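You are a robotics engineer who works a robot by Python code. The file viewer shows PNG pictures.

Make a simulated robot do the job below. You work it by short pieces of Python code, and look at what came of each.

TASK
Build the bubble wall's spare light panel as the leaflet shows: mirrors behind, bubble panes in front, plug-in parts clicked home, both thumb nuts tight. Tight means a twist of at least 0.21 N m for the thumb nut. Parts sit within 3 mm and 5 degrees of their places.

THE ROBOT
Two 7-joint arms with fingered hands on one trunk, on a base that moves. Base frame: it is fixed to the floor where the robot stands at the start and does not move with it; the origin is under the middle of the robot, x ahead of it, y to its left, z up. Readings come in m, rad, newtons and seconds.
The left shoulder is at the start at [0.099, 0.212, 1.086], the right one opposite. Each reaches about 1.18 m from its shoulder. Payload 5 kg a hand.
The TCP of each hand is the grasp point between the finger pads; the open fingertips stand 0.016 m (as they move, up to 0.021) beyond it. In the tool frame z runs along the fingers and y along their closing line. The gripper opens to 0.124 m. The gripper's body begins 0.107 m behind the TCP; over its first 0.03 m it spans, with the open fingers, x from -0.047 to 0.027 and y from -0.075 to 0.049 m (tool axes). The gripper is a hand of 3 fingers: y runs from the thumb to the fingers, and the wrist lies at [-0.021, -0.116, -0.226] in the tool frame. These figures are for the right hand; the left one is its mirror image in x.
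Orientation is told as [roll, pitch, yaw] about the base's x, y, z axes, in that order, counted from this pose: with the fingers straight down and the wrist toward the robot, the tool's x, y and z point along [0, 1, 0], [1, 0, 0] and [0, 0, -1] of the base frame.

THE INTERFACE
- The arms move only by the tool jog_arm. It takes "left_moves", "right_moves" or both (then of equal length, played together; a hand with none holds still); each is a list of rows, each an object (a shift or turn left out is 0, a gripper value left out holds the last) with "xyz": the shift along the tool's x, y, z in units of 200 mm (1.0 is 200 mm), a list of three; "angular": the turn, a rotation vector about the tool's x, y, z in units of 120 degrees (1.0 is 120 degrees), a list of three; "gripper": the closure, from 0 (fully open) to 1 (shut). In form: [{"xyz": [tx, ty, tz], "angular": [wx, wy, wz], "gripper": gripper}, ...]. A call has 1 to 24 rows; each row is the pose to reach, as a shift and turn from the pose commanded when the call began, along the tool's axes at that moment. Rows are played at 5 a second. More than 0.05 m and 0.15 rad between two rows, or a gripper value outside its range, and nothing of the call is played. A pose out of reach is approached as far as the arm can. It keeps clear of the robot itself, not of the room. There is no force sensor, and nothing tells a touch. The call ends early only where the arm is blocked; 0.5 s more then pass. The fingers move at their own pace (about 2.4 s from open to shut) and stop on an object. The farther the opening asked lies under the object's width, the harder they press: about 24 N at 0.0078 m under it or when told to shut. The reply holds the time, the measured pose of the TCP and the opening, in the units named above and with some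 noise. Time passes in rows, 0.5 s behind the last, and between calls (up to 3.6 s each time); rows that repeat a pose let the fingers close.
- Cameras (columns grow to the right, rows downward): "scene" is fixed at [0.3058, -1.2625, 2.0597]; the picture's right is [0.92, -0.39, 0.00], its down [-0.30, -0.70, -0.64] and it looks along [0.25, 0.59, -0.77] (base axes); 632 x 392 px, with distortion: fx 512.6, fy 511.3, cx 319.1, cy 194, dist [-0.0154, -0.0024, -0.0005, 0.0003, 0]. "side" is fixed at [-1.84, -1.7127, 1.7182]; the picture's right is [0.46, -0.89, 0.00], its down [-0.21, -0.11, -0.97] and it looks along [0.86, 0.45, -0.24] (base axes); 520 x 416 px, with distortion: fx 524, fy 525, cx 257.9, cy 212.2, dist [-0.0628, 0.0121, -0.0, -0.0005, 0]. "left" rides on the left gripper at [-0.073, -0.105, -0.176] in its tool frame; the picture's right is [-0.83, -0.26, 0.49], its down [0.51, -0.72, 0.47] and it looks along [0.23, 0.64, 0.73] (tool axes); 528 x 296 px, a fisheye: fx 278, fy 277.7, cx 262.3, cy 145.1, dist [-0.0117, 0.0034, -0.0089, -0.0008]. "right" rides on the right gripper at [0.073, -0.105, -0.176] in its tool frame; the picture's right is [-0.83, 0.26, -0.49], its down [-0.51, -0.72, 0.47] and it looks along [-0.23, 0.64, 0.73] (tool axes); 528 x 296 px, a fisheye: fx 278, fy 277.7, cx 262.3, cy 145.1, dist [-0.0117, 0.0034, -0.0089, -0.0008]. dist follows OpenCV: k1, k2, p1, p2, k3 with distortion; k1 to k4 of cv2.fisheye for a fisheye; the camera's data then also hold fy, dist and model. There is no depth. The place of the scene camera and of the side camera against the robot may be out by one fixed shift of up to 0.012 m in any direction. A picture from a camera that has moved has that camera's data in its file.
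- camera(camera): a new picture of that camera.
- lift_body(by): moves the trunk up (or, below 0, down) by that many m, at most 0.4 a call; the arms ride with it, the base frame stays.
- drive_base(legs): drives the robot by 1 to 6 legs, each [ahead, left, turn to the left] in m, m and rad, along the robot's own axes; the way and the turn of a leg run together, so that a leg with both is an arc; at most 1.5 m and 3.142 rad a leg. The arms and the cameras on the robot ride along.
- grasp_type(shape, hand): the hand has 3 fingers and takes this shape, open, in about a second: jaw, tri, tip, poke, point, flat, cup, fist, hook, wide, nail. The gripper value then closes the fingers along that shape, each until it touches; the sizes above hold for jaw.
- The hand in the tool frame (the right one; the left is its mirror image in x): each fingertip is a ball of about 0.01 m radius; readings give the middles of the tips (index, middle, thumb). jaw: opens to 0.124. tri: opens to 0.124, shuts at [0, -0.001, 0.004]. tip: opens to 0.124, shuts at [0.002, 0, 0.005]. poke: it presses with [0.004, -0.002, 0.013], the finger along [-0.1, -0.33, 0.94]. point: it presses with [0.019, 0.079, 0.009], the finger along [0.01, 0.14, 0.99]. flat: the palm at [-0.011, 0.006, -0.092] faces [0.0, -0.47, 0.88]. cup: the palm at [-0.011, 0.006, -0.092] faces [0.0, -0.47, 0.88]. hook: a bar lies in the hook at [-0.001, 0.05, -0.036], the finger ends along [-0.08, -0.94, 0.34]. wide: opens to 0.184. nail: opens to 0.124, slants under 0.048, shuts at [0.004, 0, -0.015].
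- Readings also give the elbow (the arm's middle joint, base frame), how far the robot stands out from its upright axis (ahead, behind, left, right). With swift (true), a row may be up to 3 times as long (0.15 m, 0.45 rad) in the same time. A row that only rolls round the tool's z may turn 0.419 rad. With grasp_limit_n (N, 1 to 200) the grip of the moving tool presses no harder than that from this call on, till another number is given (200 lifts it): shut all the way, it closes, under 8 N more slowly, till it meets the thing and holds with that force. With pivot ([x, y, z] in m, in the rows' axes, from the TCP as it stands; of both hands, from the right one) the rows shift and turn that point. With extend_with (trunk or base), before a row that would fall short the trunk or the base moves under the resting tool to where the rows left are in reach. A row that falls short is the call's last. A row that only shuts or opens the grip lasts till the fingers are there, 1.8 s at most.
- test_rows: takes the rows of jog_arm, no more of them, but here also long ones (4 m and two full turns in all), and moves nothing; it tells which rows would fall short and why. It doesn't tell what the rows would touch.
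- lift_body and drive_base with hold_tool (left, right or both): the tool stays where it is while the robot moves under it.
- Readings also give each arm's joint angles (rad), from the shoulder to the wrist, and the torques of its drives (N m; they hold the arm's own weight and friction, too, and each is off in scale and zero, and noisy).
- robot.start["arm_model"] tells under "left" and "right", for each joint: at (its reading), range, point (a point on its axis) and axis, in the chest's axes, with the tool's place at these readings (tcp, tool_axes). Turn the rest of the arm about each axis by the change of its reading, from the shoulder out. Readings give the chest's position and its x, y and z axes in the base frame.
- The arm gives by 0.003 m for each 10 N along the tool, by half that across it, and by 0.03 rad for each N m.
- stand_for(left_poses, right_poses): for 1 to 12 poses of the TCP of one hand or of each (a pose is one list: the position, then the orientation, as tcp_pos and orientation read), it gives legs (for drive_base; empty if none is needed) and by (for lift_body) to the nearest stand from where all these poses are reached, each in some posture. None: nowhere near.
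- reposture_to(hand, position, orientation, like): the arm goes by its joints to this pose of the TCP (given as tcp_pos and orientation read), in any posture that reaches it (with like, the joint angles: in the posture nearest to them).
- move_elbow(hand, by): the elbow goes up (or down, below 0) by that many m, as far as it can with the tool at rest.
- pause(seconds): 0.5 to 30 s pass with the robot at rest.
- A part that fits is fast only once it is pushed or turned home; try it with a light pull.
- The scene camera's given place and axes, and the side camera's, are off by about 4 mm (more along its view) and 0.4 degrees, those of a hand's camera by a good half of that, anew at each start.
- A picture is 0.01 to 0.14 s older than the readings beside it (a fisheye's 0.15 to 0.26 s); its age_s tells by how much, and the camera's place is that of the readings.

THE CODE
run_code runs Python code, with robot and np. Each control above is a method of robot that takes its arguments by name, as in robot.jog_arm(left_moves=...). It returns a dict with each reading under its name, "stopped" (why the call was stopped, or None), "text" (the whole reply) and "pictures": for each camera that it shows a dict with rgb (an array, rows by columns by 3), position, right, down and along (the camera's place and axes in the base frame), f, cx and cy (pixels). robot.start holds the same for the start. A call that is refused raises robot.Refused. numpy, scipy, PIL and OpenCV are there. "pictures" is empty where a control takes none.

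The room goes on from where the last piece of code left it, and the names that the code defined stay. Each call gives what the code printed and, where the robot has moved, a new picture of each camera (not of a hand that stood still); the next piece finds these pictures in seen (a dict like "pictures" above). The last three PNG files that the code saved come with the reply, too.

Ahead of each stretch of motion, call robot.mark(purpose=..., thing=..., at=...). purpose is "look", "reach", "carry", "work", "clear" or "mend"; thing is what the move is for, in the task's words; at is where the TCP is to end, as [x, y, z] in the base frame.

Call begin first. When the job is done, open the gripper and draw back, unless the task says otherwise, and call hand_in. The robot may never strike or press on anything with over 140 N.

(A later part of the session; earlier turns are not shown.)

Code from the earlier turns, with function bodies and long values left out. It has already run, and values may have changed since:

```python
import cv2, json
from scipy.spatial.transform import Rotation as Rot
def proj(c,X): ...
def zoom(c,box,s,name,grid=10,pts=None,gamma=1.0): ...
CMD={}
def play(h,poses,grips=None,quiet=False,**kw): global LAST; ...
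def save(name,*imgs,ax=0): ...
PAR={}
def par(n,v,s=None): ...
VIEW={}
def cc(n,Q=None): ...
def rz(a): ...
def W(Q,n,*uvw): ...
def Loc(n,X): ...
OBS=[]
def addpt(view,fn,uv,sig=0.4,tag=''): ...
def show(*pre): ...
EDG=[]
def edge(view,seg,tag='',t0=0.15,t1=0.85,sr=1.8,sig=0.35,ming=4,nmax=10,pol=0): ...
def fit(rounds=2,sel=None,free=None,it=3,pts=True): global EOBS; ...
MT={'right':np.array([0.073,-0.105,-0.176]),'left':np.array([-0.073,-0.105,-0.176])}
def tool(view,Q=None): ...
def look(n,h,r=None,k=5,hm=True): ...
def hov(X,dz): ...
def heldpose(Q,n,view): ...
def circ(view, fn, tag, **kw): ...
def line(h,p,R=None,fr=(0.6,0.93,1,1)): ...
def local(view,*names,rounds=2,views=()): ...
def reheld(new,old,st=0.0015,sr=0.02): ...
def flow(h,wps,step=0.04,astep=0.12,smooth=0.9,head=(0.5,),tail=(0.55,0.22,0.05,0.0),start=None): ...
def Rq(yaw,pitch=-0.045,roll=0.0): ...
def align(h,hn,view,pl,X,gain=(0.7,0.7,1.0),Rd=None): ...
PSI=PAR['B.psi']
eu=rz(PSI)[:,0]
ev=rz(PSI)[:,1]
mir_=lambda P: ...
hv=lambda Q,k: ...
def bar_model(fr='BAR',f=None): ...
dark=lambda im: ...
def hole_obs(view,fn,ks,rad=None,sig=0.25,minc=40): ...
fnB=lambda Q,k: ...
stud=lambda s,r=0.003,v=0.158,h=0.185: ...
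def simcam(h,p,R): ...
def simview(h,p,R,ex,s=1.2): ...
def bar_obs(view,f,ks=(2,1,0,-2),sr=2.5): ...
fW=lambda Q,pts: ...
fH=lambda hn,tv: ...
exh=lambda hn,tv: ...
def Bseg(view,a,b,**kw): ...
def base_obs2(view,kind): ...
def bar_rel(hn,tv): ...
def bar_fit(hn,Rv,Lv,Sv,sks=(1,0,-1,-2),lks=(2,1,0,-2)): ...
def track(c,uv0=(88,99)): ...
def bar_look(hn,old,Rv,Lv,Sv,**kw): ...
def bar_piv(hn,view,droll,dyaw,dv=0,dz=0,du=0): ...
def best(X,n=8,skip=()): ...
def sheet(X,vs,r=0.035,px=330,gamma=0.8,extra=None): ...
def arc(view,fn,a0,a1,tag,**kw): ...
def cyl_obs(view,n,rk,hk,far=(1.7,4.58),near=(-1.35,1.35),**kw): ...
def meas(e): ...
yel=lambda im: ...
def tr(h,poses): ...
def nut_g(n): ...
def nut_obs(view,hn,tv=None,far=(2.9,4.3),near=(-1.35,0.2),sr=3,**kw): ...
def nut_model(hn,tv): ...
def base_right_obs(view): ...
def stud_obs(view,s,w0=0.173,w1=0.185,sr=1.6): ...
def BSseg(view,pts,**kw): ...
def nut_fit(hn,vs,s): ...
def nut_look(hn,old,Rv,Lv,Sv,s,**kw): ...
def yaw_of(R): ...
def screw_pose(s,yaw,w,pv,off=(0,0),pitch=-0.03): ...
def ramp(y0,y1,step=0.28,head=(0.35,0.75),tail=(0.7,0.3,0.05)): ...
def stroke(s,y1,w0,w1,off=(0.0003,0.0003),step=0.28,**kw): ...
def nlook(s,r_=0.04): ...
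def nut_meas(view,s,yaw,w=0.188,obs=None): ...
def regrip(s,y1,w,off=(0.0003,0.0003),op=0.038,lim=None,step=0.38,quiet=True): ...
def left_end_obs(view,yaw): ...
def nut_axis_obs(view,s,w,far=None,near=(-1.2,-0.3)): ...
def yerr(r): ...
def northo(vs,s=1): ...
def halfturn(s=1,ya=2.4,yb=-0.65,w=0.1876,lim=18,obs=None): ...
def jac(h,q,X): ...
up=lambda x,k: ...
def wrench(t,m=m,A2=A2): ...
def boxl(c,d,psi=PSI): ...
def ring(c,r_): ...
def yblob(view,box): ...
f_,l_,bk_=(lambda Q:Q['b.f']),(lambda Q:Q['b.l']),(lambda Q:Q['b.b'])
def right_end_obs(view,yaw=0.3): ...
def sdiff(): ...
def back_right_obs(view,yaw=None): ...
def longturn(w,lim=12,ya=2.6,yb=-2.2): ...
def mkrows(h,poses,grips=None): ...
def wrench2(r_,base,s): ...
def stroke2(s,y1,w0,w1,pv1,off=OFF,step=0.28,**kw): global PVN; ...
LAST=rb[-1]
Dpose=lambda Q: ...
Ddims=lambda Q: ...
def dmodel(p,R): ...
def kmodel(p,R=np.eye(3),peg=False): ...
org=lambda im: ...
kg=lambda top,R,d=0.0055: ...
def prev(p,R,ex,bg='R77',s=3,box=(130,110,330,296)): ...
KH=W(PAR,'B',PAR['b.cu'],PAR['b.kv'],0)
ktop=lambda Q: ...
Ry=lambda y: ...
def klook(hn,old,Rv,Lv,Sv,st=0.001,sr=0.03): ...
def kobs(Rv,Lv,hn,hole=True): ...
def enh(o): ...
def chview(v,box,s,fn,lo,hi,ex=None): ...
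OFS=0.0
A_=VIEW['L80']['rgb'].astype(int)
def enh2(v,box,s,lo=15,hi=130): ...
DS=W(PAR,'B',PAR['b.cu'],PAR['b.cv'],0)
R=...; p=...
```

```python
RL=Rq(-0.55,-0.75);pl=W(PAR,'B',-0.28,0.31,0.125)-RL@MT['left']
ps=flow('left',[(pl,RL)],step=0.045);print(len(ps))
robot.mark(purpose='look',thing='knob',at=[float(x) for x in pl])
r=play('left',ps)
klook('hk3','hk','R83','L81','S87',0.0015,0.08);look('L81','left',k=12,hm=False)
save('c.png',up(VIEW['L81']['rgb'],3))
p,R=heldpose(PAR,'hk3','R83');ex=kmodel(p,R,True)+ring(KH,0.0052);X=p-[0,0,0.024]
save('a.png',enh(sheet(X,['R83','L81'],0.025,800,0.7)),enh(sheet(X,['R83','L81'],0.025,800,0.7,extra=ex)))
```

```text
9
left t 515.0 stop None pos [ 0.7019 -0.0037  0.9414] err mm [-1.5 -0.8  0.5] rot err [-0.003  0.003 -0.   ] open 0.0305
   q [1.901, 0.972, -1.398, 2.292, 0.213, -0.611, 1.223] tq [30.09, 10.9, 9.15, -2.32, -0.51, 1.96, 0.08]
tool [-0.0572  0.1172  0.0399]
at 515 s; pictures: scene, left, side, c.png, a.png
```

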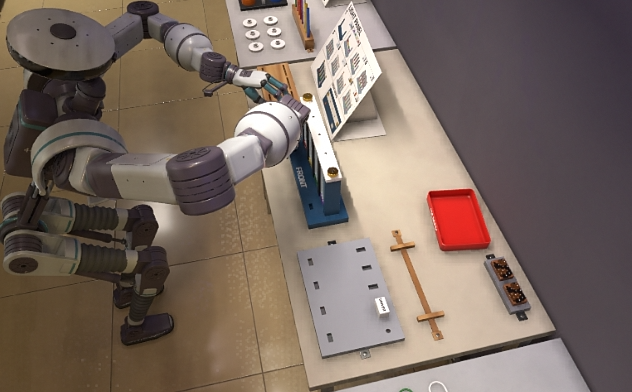

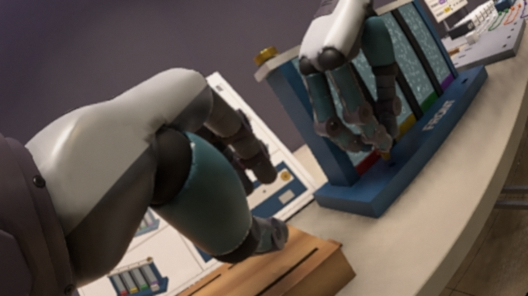

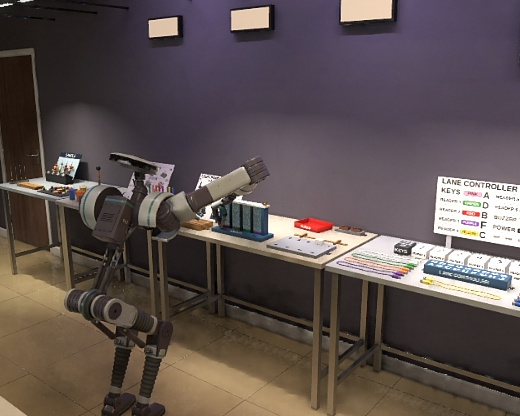

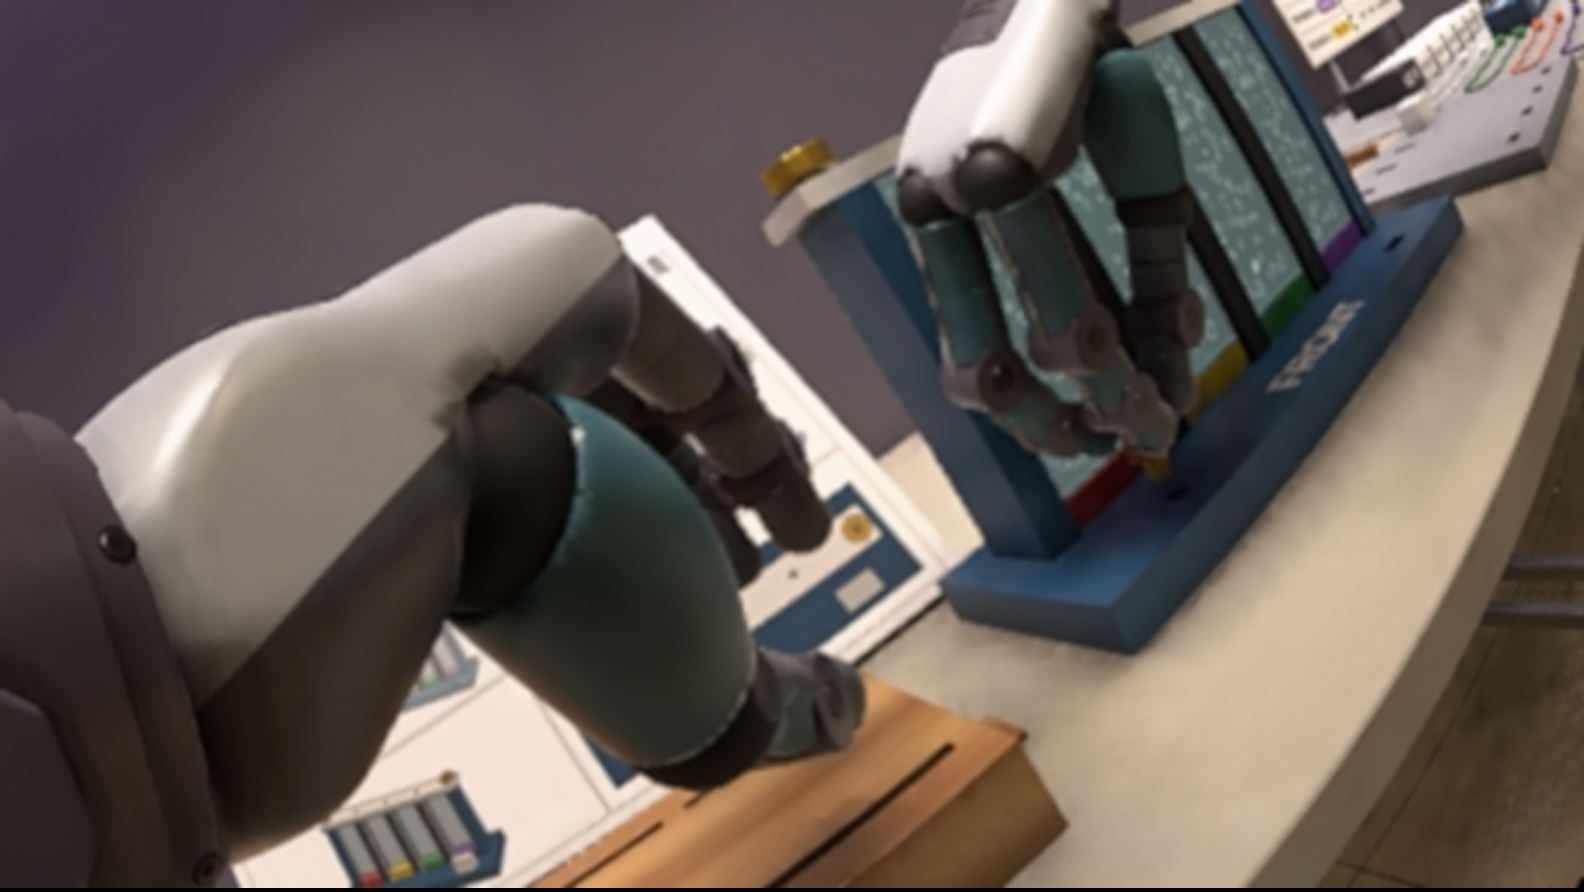

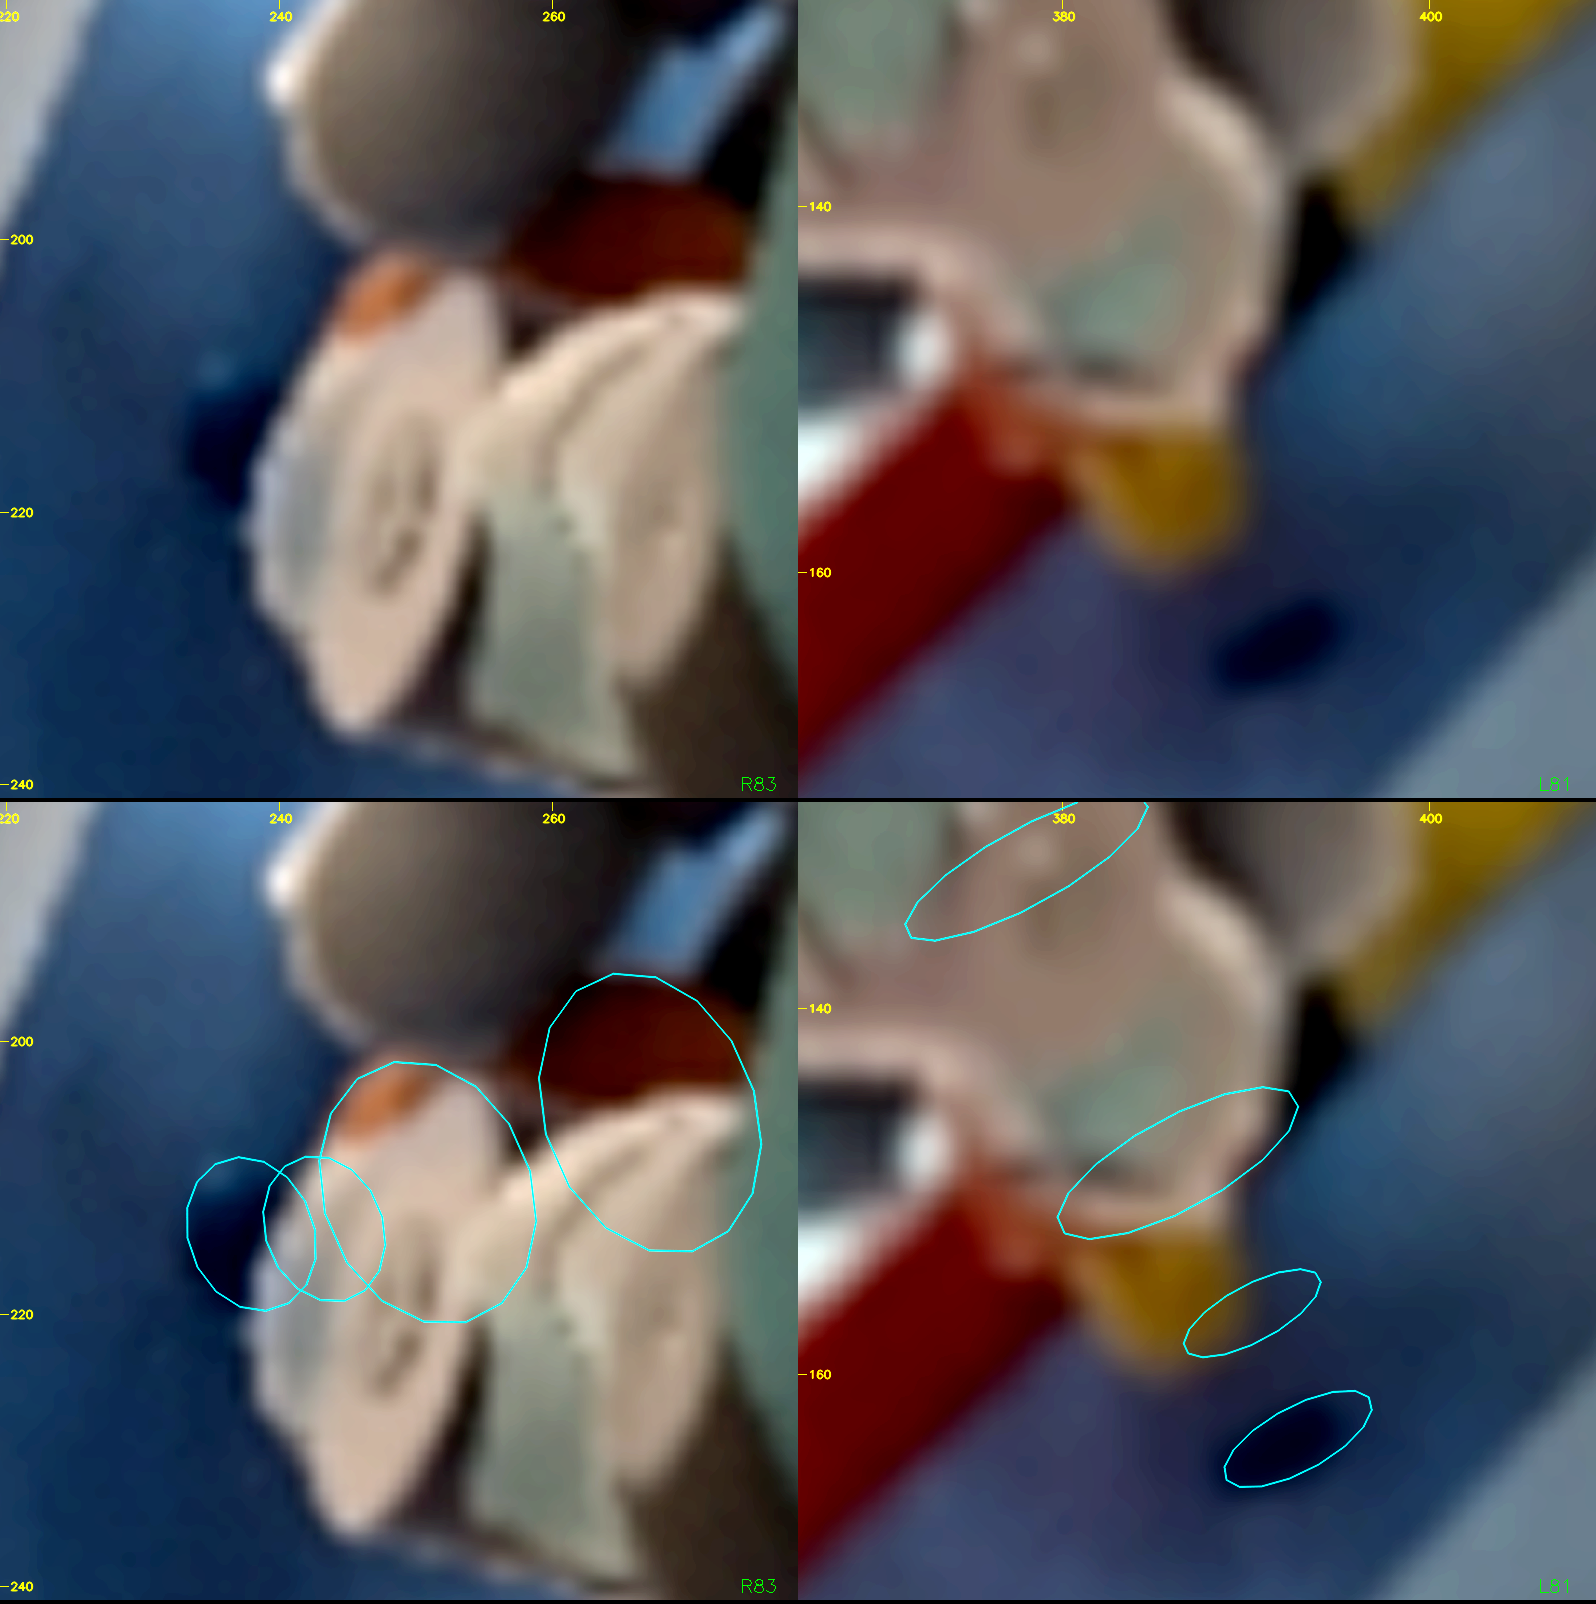

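```python
def peg_obs(Lv,Rv,hn,sr=2.0,z0=0.0045,z1=0.0095):
    p,R=heldpose(PAR,hn,Rv);d=R.T@(cc(Lv)['position']-p);nn=np.array([-d[1],d[0],0])/np.hypot(d[0],d[1])
    for sg_,za in((-1,0.002),(1,z0+0.002)):
        def seg(Q,sg_=sg_,za=za):
            p,R=heldpose(Q,hn,Rv);return p+(sg_*nn*Q['kn.pr']-np.array([[0,0,Q['kn.h']+za],[0,0,Q['kn.h']+z1]]))@R.T
        edge(Lv,seg,'cyl',t0=0,t1=1,sr=sr,nmax=4,ming=1.5);EDG[-1].update(chan=yel,polys=[])
    def tip(Q): p,R=heldpose(Q,hn,Rv);return p-R[:,2]*(Q['kn.h']+Q['kn.pl']),Q['kn.pr']-0.0005,R
    arc(Lv,tip,-1.2,1.2,'cyl',chan=yel,sr=sr,ming=1.5)
def lbase_obs(Lv,hole=True):
    if hole: circ(Lv,lambda Q:(W(Q,'B',Q['b.cu'],Q['b.kv'],0),Q['b.kr']-0.0004),'sock',sr=2.0,ming=1.5);EDG[-1].update(polys=[])
    Bseg(Lv,lambda Q:(f_(Q),0.18,-Q['b.t']),lambda Q:(f_(Q),-0.17,-Q['b.t']),t0=0.05,t1=0.95,nmax=14,sr=2.5)
    Bseg(Lv,lambda Q:(f_(Q),l_(Q),-Q['b.t']),lambda Q:(bk_(Q),l_(Q),-Q['b.t']),t0=0.05,t1=0.95,nmax=10,sr=2.5)
    Bseg(Lv,lambda Q:(bk_(Q),l_(Q),-0.002),lambda Q:(bk_(Q),l_(Q),-0.019),t0=0.05,t1=0.95,nmax=4,sr=2.5)
    Bseg(Lv,lambda Q:(f_(Q),-l_(Q),-0.002),lambda Q:(f_(Q),-l_(Q),-0.019),t0=0.05,t1=0.95,nmax=4,sr=2.5)
def rknob_obs(Rv,hn,hole=True):
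    top=lambda Q:(heldpose(Q,hn,Rv)[0],Q['kn.r'],heldpose(Q,hn,Rv)[1])
    def bot(Q): p,R=heldpose(Q,hn,Rv);return p-R[:,2]*Q['kn.h'],Q['kn.r'],R
    arc(Rv,top,3.9,5.2,'cyl',chan=org,sr=2.2);arc(Rv,bot,-1.4,-0.5,'cyl',chan=org,sr=2.2)
    Bseg(Rv,lambda Q:(f_(Q),0.18,-Q['b.t']),lambda Q:(f_(Q),0.05,-Q['b.t']),t0=0.05,t1=0.95,nmax=12,sr=2.5)
    Bseg(Rv,lambda Q:(f_(Q),0.18,0),lambda Q:(f_(Q),0.05,0),t0=0.05,t1=0.95,nmax=12,sr=2.0)
    Bseg(Rv,lambda Q:(f_(Q),l_(Q),0),lambda Q:(-0.058,l_(Q),0),t0=0.1,t1=0.9,nmax=5,sr=2.5)
    if hole: arc(Rv,lambda Q:(W(Q,'B',Q['b.cu'],Q['b.kv'],0),Q['b.kr']),-1.0,0.6,'sock',sr=2.2,ming=1.5)
lbase_obs('L81');local('L81');show('L81')
PAR['hk3.w0']=0.07;PAR['hk3.w1']=-0.07;PAR['hk3.t2']+=0.001
rknob_obs('R83','hk3');peg_obs('L81','R83','hk3')
def kfit(hn,Rv,Lv,extra=()):
    fit(4,sel=lambda e:e['view'] in(Rv,Lv),free=lambda k:k.split('.')[0] in(Rv,Lv,hn) or k in extra);show(hn,Rv,Lv,'kn.')
    p,R=heldpose(PAR,hn,Rv);q=Loc('B',p-R[:,2]*(PAR['kn.h']+PAR['kn.pl']))-Loc('B',KH);print('foot rel',np.round(q*1e3,1),'axis',np.round(rz(PSI).T@R[:,2],3),'tool-cmd',np.round(rz(PSI).T@(tool(Rv)[0]-CMD['right'][0])*1e3,1))
    ex=kmodel(p,R,True)+ring(KH,0.0052);X=p-[0,0,0.024]
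    save('a.png',enh(sheet(X,[Rv,Lv],0.025,800,0.7)),enh(sheet(X,[Rv,Lv],0.025,800,0.7,extra=ex)));return q
q=kfit('hk3','R83','L81',('kn.pl','kn.pr'))
```

```text
{'L81': (40, 0.23)}
L81.p0=-0.8(0.4)  L81.r0=-0.0(0.7)  L81.p1=-0.0(0.4)  L81.r1=0.0(0.8)  L81.p2=0.3(0.3)  L81.r2=-0.6(0.7)
{'L81': (46, 0.19), 'R83': (40, 0.17)}
hk3.t0=-5.3(0.5)  hk3.w0=-1.1(21.8)  hk3.t1=1.4(0.6)  hk3.w1=-82.5(29.6)  hk3.t2=0.2(0.8)  hk3.w2=1.0(79.9)
R83.p0=-0.4(0.3)  R83.r0=0.4(0.8)  R83.p1=0.8(0.4)  R83.r1=0.0(0.8)  R83.p2=0.3(0.4)  R83.r2=0.2(0.8)
L81.p0=-0.9(0.4)  L81.r0=-0.1(0.7)  L81.p1=-0.0(0.4)  L81.r1=0.1(0.8)  L81.p2=0.3(0.3)  L81.r2=-0.6(0.7)
kn.r=8.4(0.1)  kn.h=21.1(0.4)  kn.pl=10.0(0.7)  kn.pr=4.4(0.3)
foot rel [ 0.8  1.9 10.2] axis [-0.011 -0.084  0.996] tool-cmd [0.5 0.5 0.7]
at 515 s; pictures: a.png
```

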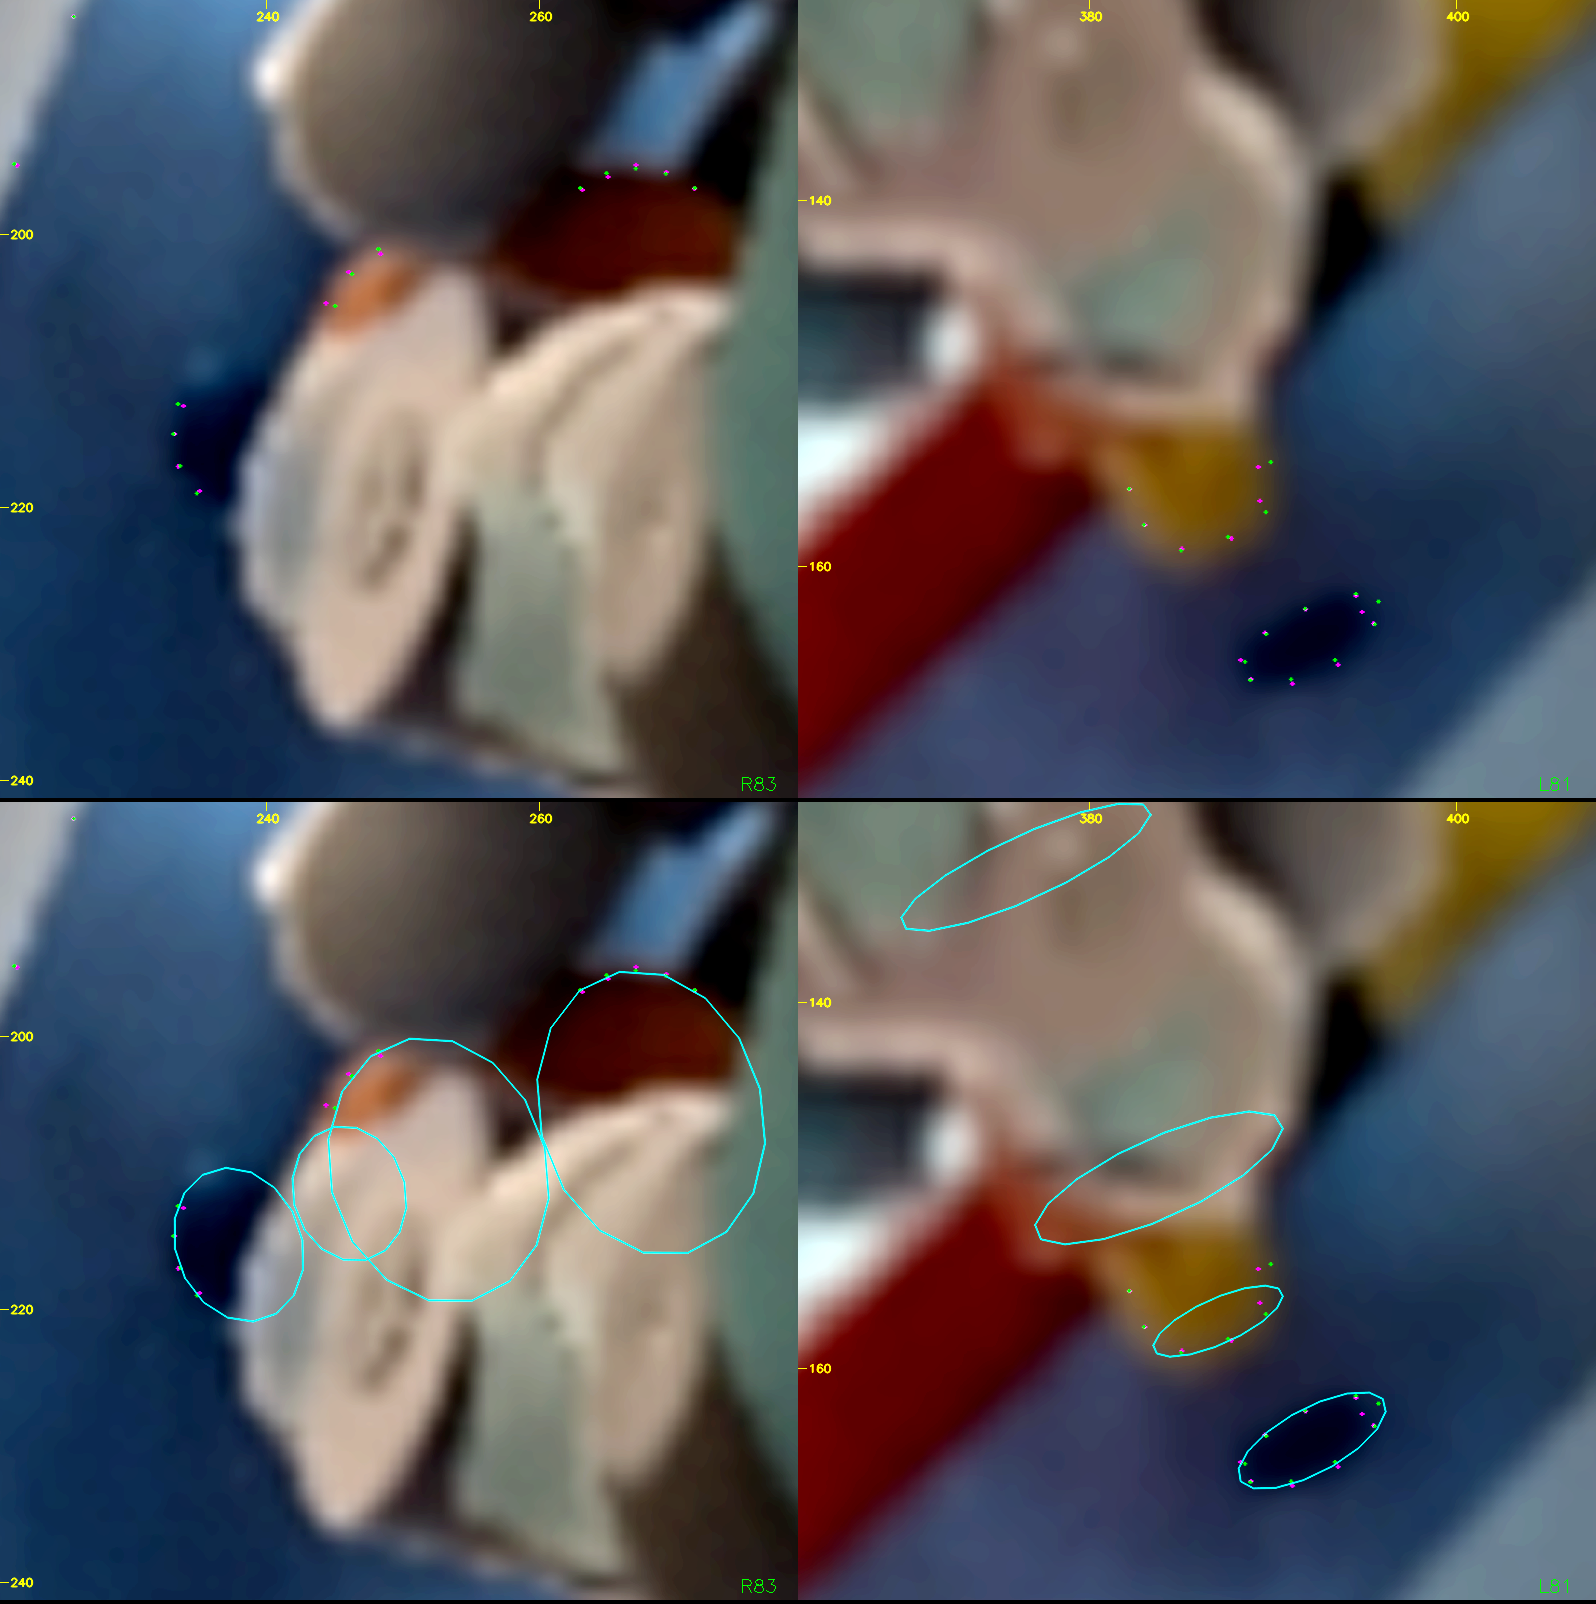

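```python
def kpts(Lv,Rv,hn,tip,corner=None):
    def ft(Q): p,R=heldpose(Q,hn,Rv);return p-R[:,2]*(Q['kn.h']+Q['kn.pl'])
    addpt(Lv,ft,tip,0.25,'man');OBS[-1]['rob']=3
    if corner:
        p,R=heldpose(PAR,hn,Rv);d=R.T@(cc(Lv)['position']-p);nn=np.array([-d[1],d[0],0])/np.hypot(d[0],d[1])
        s_=-1 if proj(cc(Lv),p+R@nn*0.008)[0]>proj(cc(Lv),p)[0] else 1
        def cn(Q): p,R=heldpose(Q,hn,Rv);return p+R@(s_*nn*Q['kn.r']-[0,0,Q['kn.h']])
        addpt(Lv,cn,corner,0.4,'man');OBS[-1]['rob']=3
par('kn.pl',0.011,0.0007);par('kn.pr',0.0048,0.0003);par('kn.h',0.0215,0.0004)
kpts('L81','R83','hk3',(386.5,157.4),(376.9,153.5))
q=kfit('hk3','R83','L81',('kn.pl','kn.h'))
pt,Rt=align('right','hk3','R83',(0,0,-PAR['kn.h']-PAR['kn.pl']),hov(KH,0.0025),gain=(0.85,0.7,0.0),Rd=heldpose(PAR,'hk3','R83')[1]@np.eye(3))
p,R=heldpose(PAR,'hk3','R83');ax=np.cross(R[:,2],[0,0,1]);print('rot',np.round(rz(PSI).T@ax,3))
```

```text
{'L81': (51, 0.22), 'R83': (40, 0.18)}
hk3.t0=-5.5(0.4)  hk3.w0=-0.1(20.7)  hk3.t1=1.5(0.5)  hk3.w1=-80.3(20.1)  hk3.t2=0.2(0.6)  hk3.w2=36.8(77.6)
R83.p0=-0.4(0.3)  R83.r0=0.4(0.8)  R83.p1=0.8(0.4)  R83.r1=0.0(0.8)  R83.p2=0.3(0.4)  R83.r2=0.2(0.8)
L81.p0=-1.0(0.4)  L81.r0=-0.1(0.7)  L81.p1=-0.0(0.4)  L81.r1=0.1(0.8)  L81.p2=0.3(0.3)  L81.r2=-0.6(0.7)
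kn.r=8.4(0.1)  kn.h=21.5(0.4)  kn.pl=9.4(0.4)  kn.pr=4.8(0.3)
foot rel [ 1.   1.9 10.3] axis [-0.008 -0.082  0.997] tool-cmd [0.5 0.5 0.7]
rot [-0.082  0.008  0.   ]
at 515 s; pictures: a.png
```

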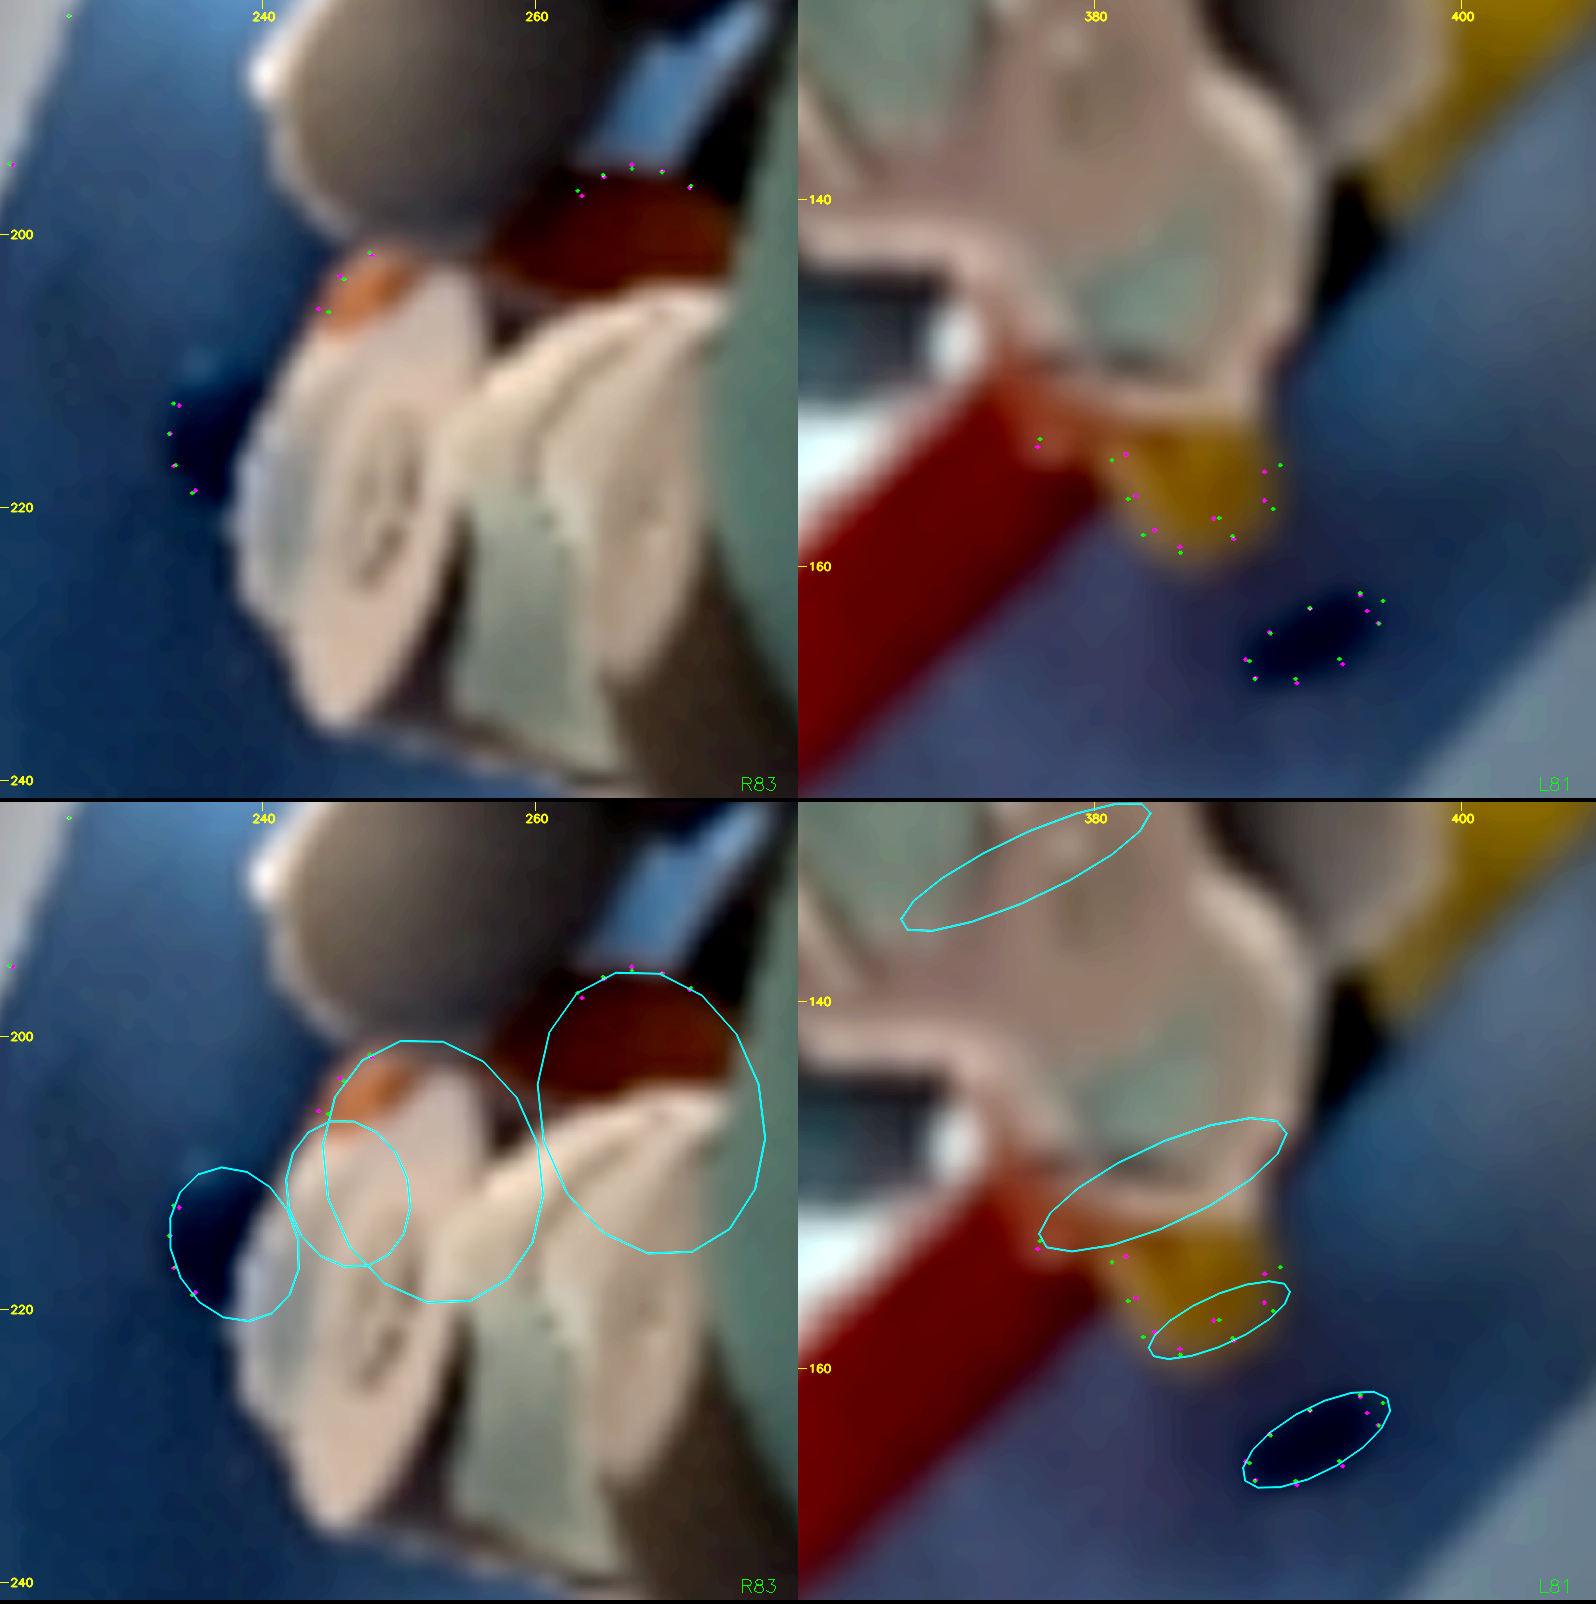

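```python
def upright(hn,Rv,foot,X,gain=0.95):
    p,R=heldpose(PAR,hn,Rv);F=p+R@np.array(foot);dR=Rot.from_rotvec(gain*np.cross(R[:,2],[0,0,1])).as_matrix()
    p0,Rc=CMD['right'];return np.array(X)+dR@(p0-F),dR@Rc
KF=lambda:(0,0,-PAR['kn.h']-PAR['kn.pl'])
pt,Rt=upright('hk3','R83',KF(),hov(KH,0.0025));print(np.round(rz(PSI).T@(pt-CMD['right'][0])*1e3,1),np.round(rz(PSI).T@Rt,3))
robot.mark(purpose='carry',thing='knob',at=[float(x) for x in pt])
r=play('right',line('right',pt,Rt,fr=(0.45,0.85,0.98,1,1)));print(r['right_fingertips'])
look('R84','right',k=8,hm=False);look('L82','left',k=12,hm=False);reheld('hk4','hk3',0.0005,0.02)
lbase_obs('L82',hole=False);arc('L82',lambda Q:(W(Q,'B',Q['b.cu'],Q['b.kv'],0),Q['b.kr']-0.0004),-1.5,1.5,'sock',sr=2.0,ming=1.5)
rknob_obs('R84','hk4',hole=False);peg_obs('L82','R84','hk4',z1=0.0085)
q=kfit('hk4','R84','L82')
```

```text
[-0.8  0.4 -7.5] [[-0.985 -0.     0.172]
 [-0.01   0.998 -0.057]
 [-0.171 -0.058 -0.984]]
right t 516.4 stop None pos [ 0.6923 -0.1556  0.9057] err mm [ 1.2 -0.8  0.4] rot err [ 0.    -0.001 -0.003] open 0.0075
   q [-0.164, 2.346, 0.66, 1.993, 2.278, -0.553, -0.81] tq [33.79, 7.84, 13.91, -6.84, 0.74, 1.07, -0.07]
[[0.0097, 0.0092, 0.0048], [-0.0167, 0.0141, 0.0051], [0.001, -0.0147, 0.0035]]
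{'L82': (36, 0.15), 'R84': (36, 0.2)}
hk4.t0=-5.3(0.3)  hk4.w0=-7.5(14.1)  hk4.t1=1.3(0.3)  hk4.w1=-73.9(16.5)  hk4.t2=0.5(0.4)  hk4.w2=36.6(20.0)
R84.p0=-0.6(0.3)  R84.r0=0.5(0.8)  R84.p1=1.1(0.4)  R84.r1=0.1(0.8)  R84.p2=0.3(0.4)  R84.r2=0.3(0.8)
L82.p0=-0.8(0.4)  L82.r0=0.1(0.7)  L82.p1=0.0(0.4)  L82.r1=0.2(0.8)  L82.p2=-0.3(0.4)  L82.r2=-0.7(0.7)
kn.r=8.4(0.1)  kn.h=21.5(0.4)  kn.pl=9.4(0.4)  kn.pr=4.8(0.3)
foot rel [-0.4  0.3  1.9] axis [-0.005  0.     1.   ] tool-cmd [0.2 1.2 0.4]
at 516 s; pictures: scene, right, side, a.png
```

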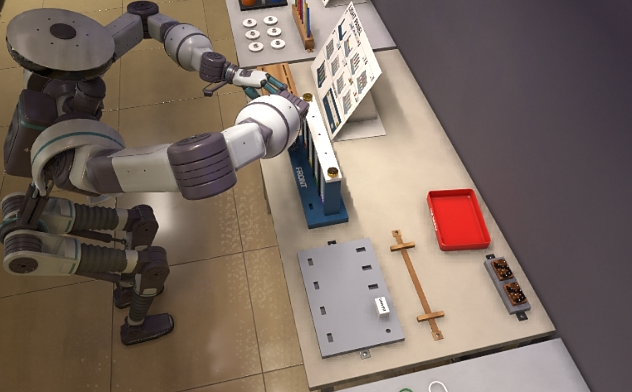

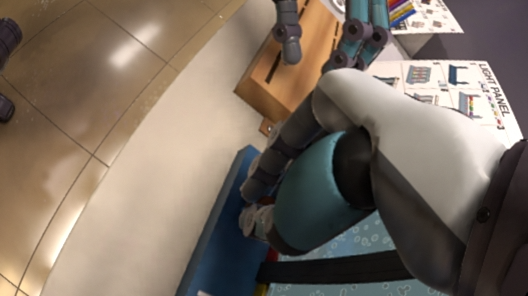

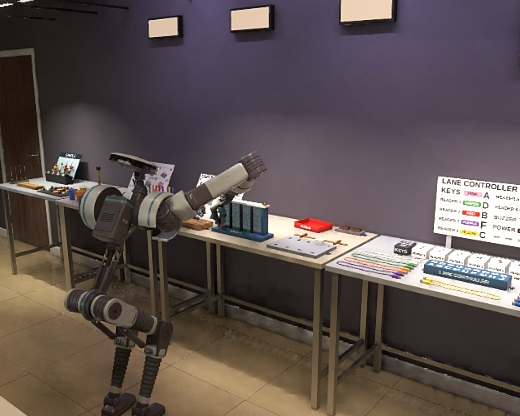

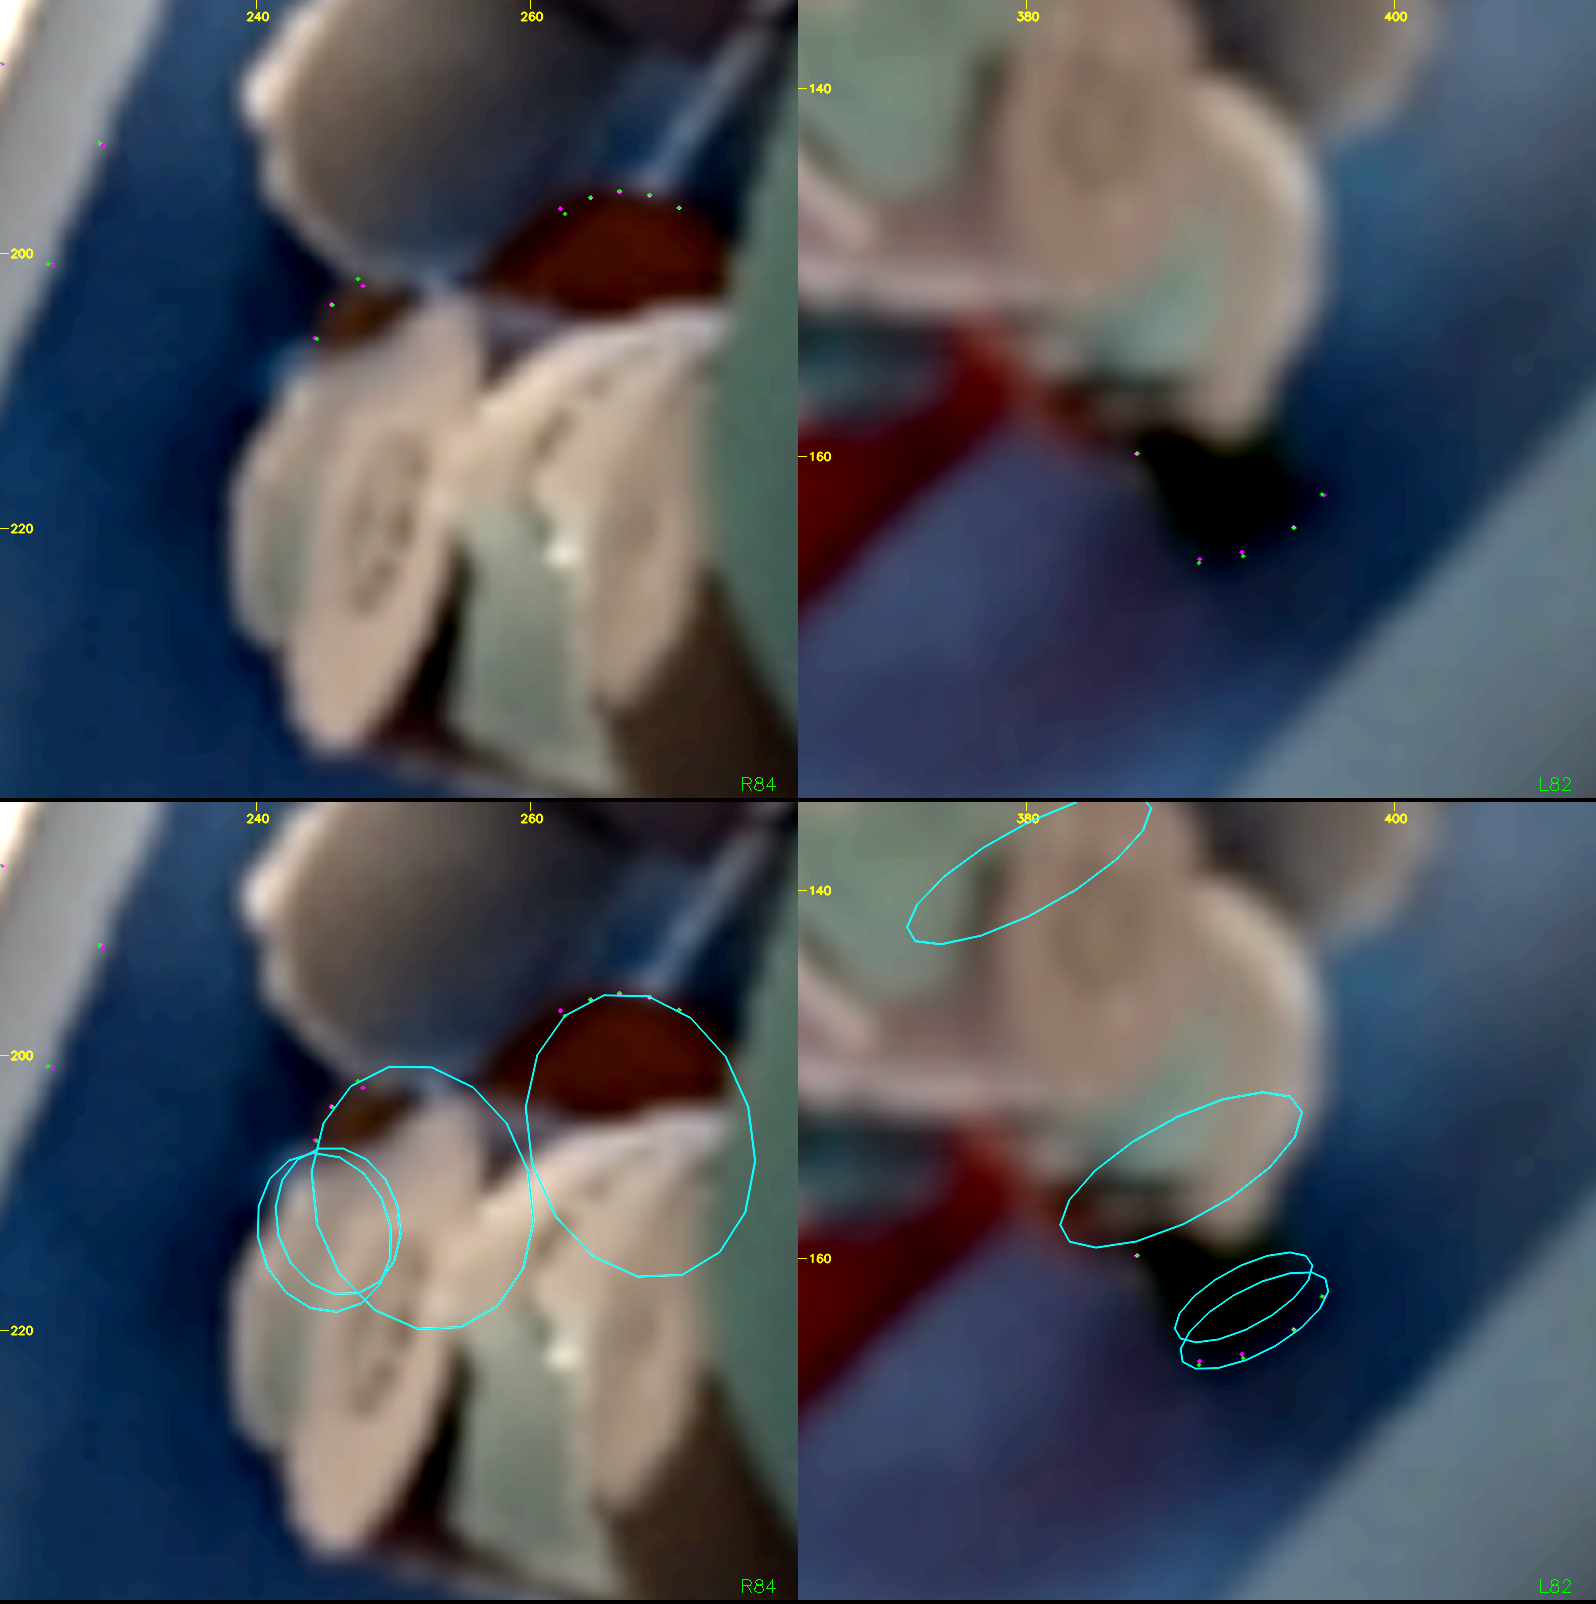

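```python
p0,Rc=CMD['right'];pc=p0+0.0002*eu-0.0003*ev
robot.mark(purpose='carry',thing='knob',at=[float(x) for x in hov(pc,-0.0095)])
r=play('right',[(hov(pc,-d),Rc) for d in(0.0012,0.003,0.005,0.0062,0.0065)]);print(r['right_fingertips'])
look('R85','right',k=8,hm=False);look('L83','left',k=12,hm=False);reheld('hk5','hk4',0.0005,0.02)
for k in range(3): PAR[f'L83.p{k}']=PAR[f'L82.p{k}'];PAR[f'L83.r{k}']=PAR[f'L82.r{k}']
p,R=heldpose(PAR,'hk5','R85');ex=kmodel(p,R,True)+ring(KH,0.0052);X=hov(KH,0.01);print(Loc('B',tool('R85')[0]),Loc('B',p))
save('a.png',enh(sheet(X,['R85','L83'],0.025,800,0.7)),enh(sheet(X,['R85','L83'],0.025,800,0.7,extra=ex)))
```

```text
right t 517.9 stop None pos [ 0.6917 -0.1543  0.8996] err mm [0.4 0.8 0.8] rot err [-0.    -0.003 -0.003] open 0.0075
   q [-0.171, 2.349, 0.656, 1.995, 2.269, -0.543, -0.806] tq [33.38, 6.89, 12.4, -5.51, 0.32, 0.87, -0.14]
[[0.0097, 0.0092, 0.0048], [-0.0167, 0.0141, 0.0051], [0.001, -0.0147, 0.0035]]
[-0.0592  0.1184  0.0266] [-0.0538  0.1197  0.027 ]
at 518 s; pictures: scene, right, side, a.png
```

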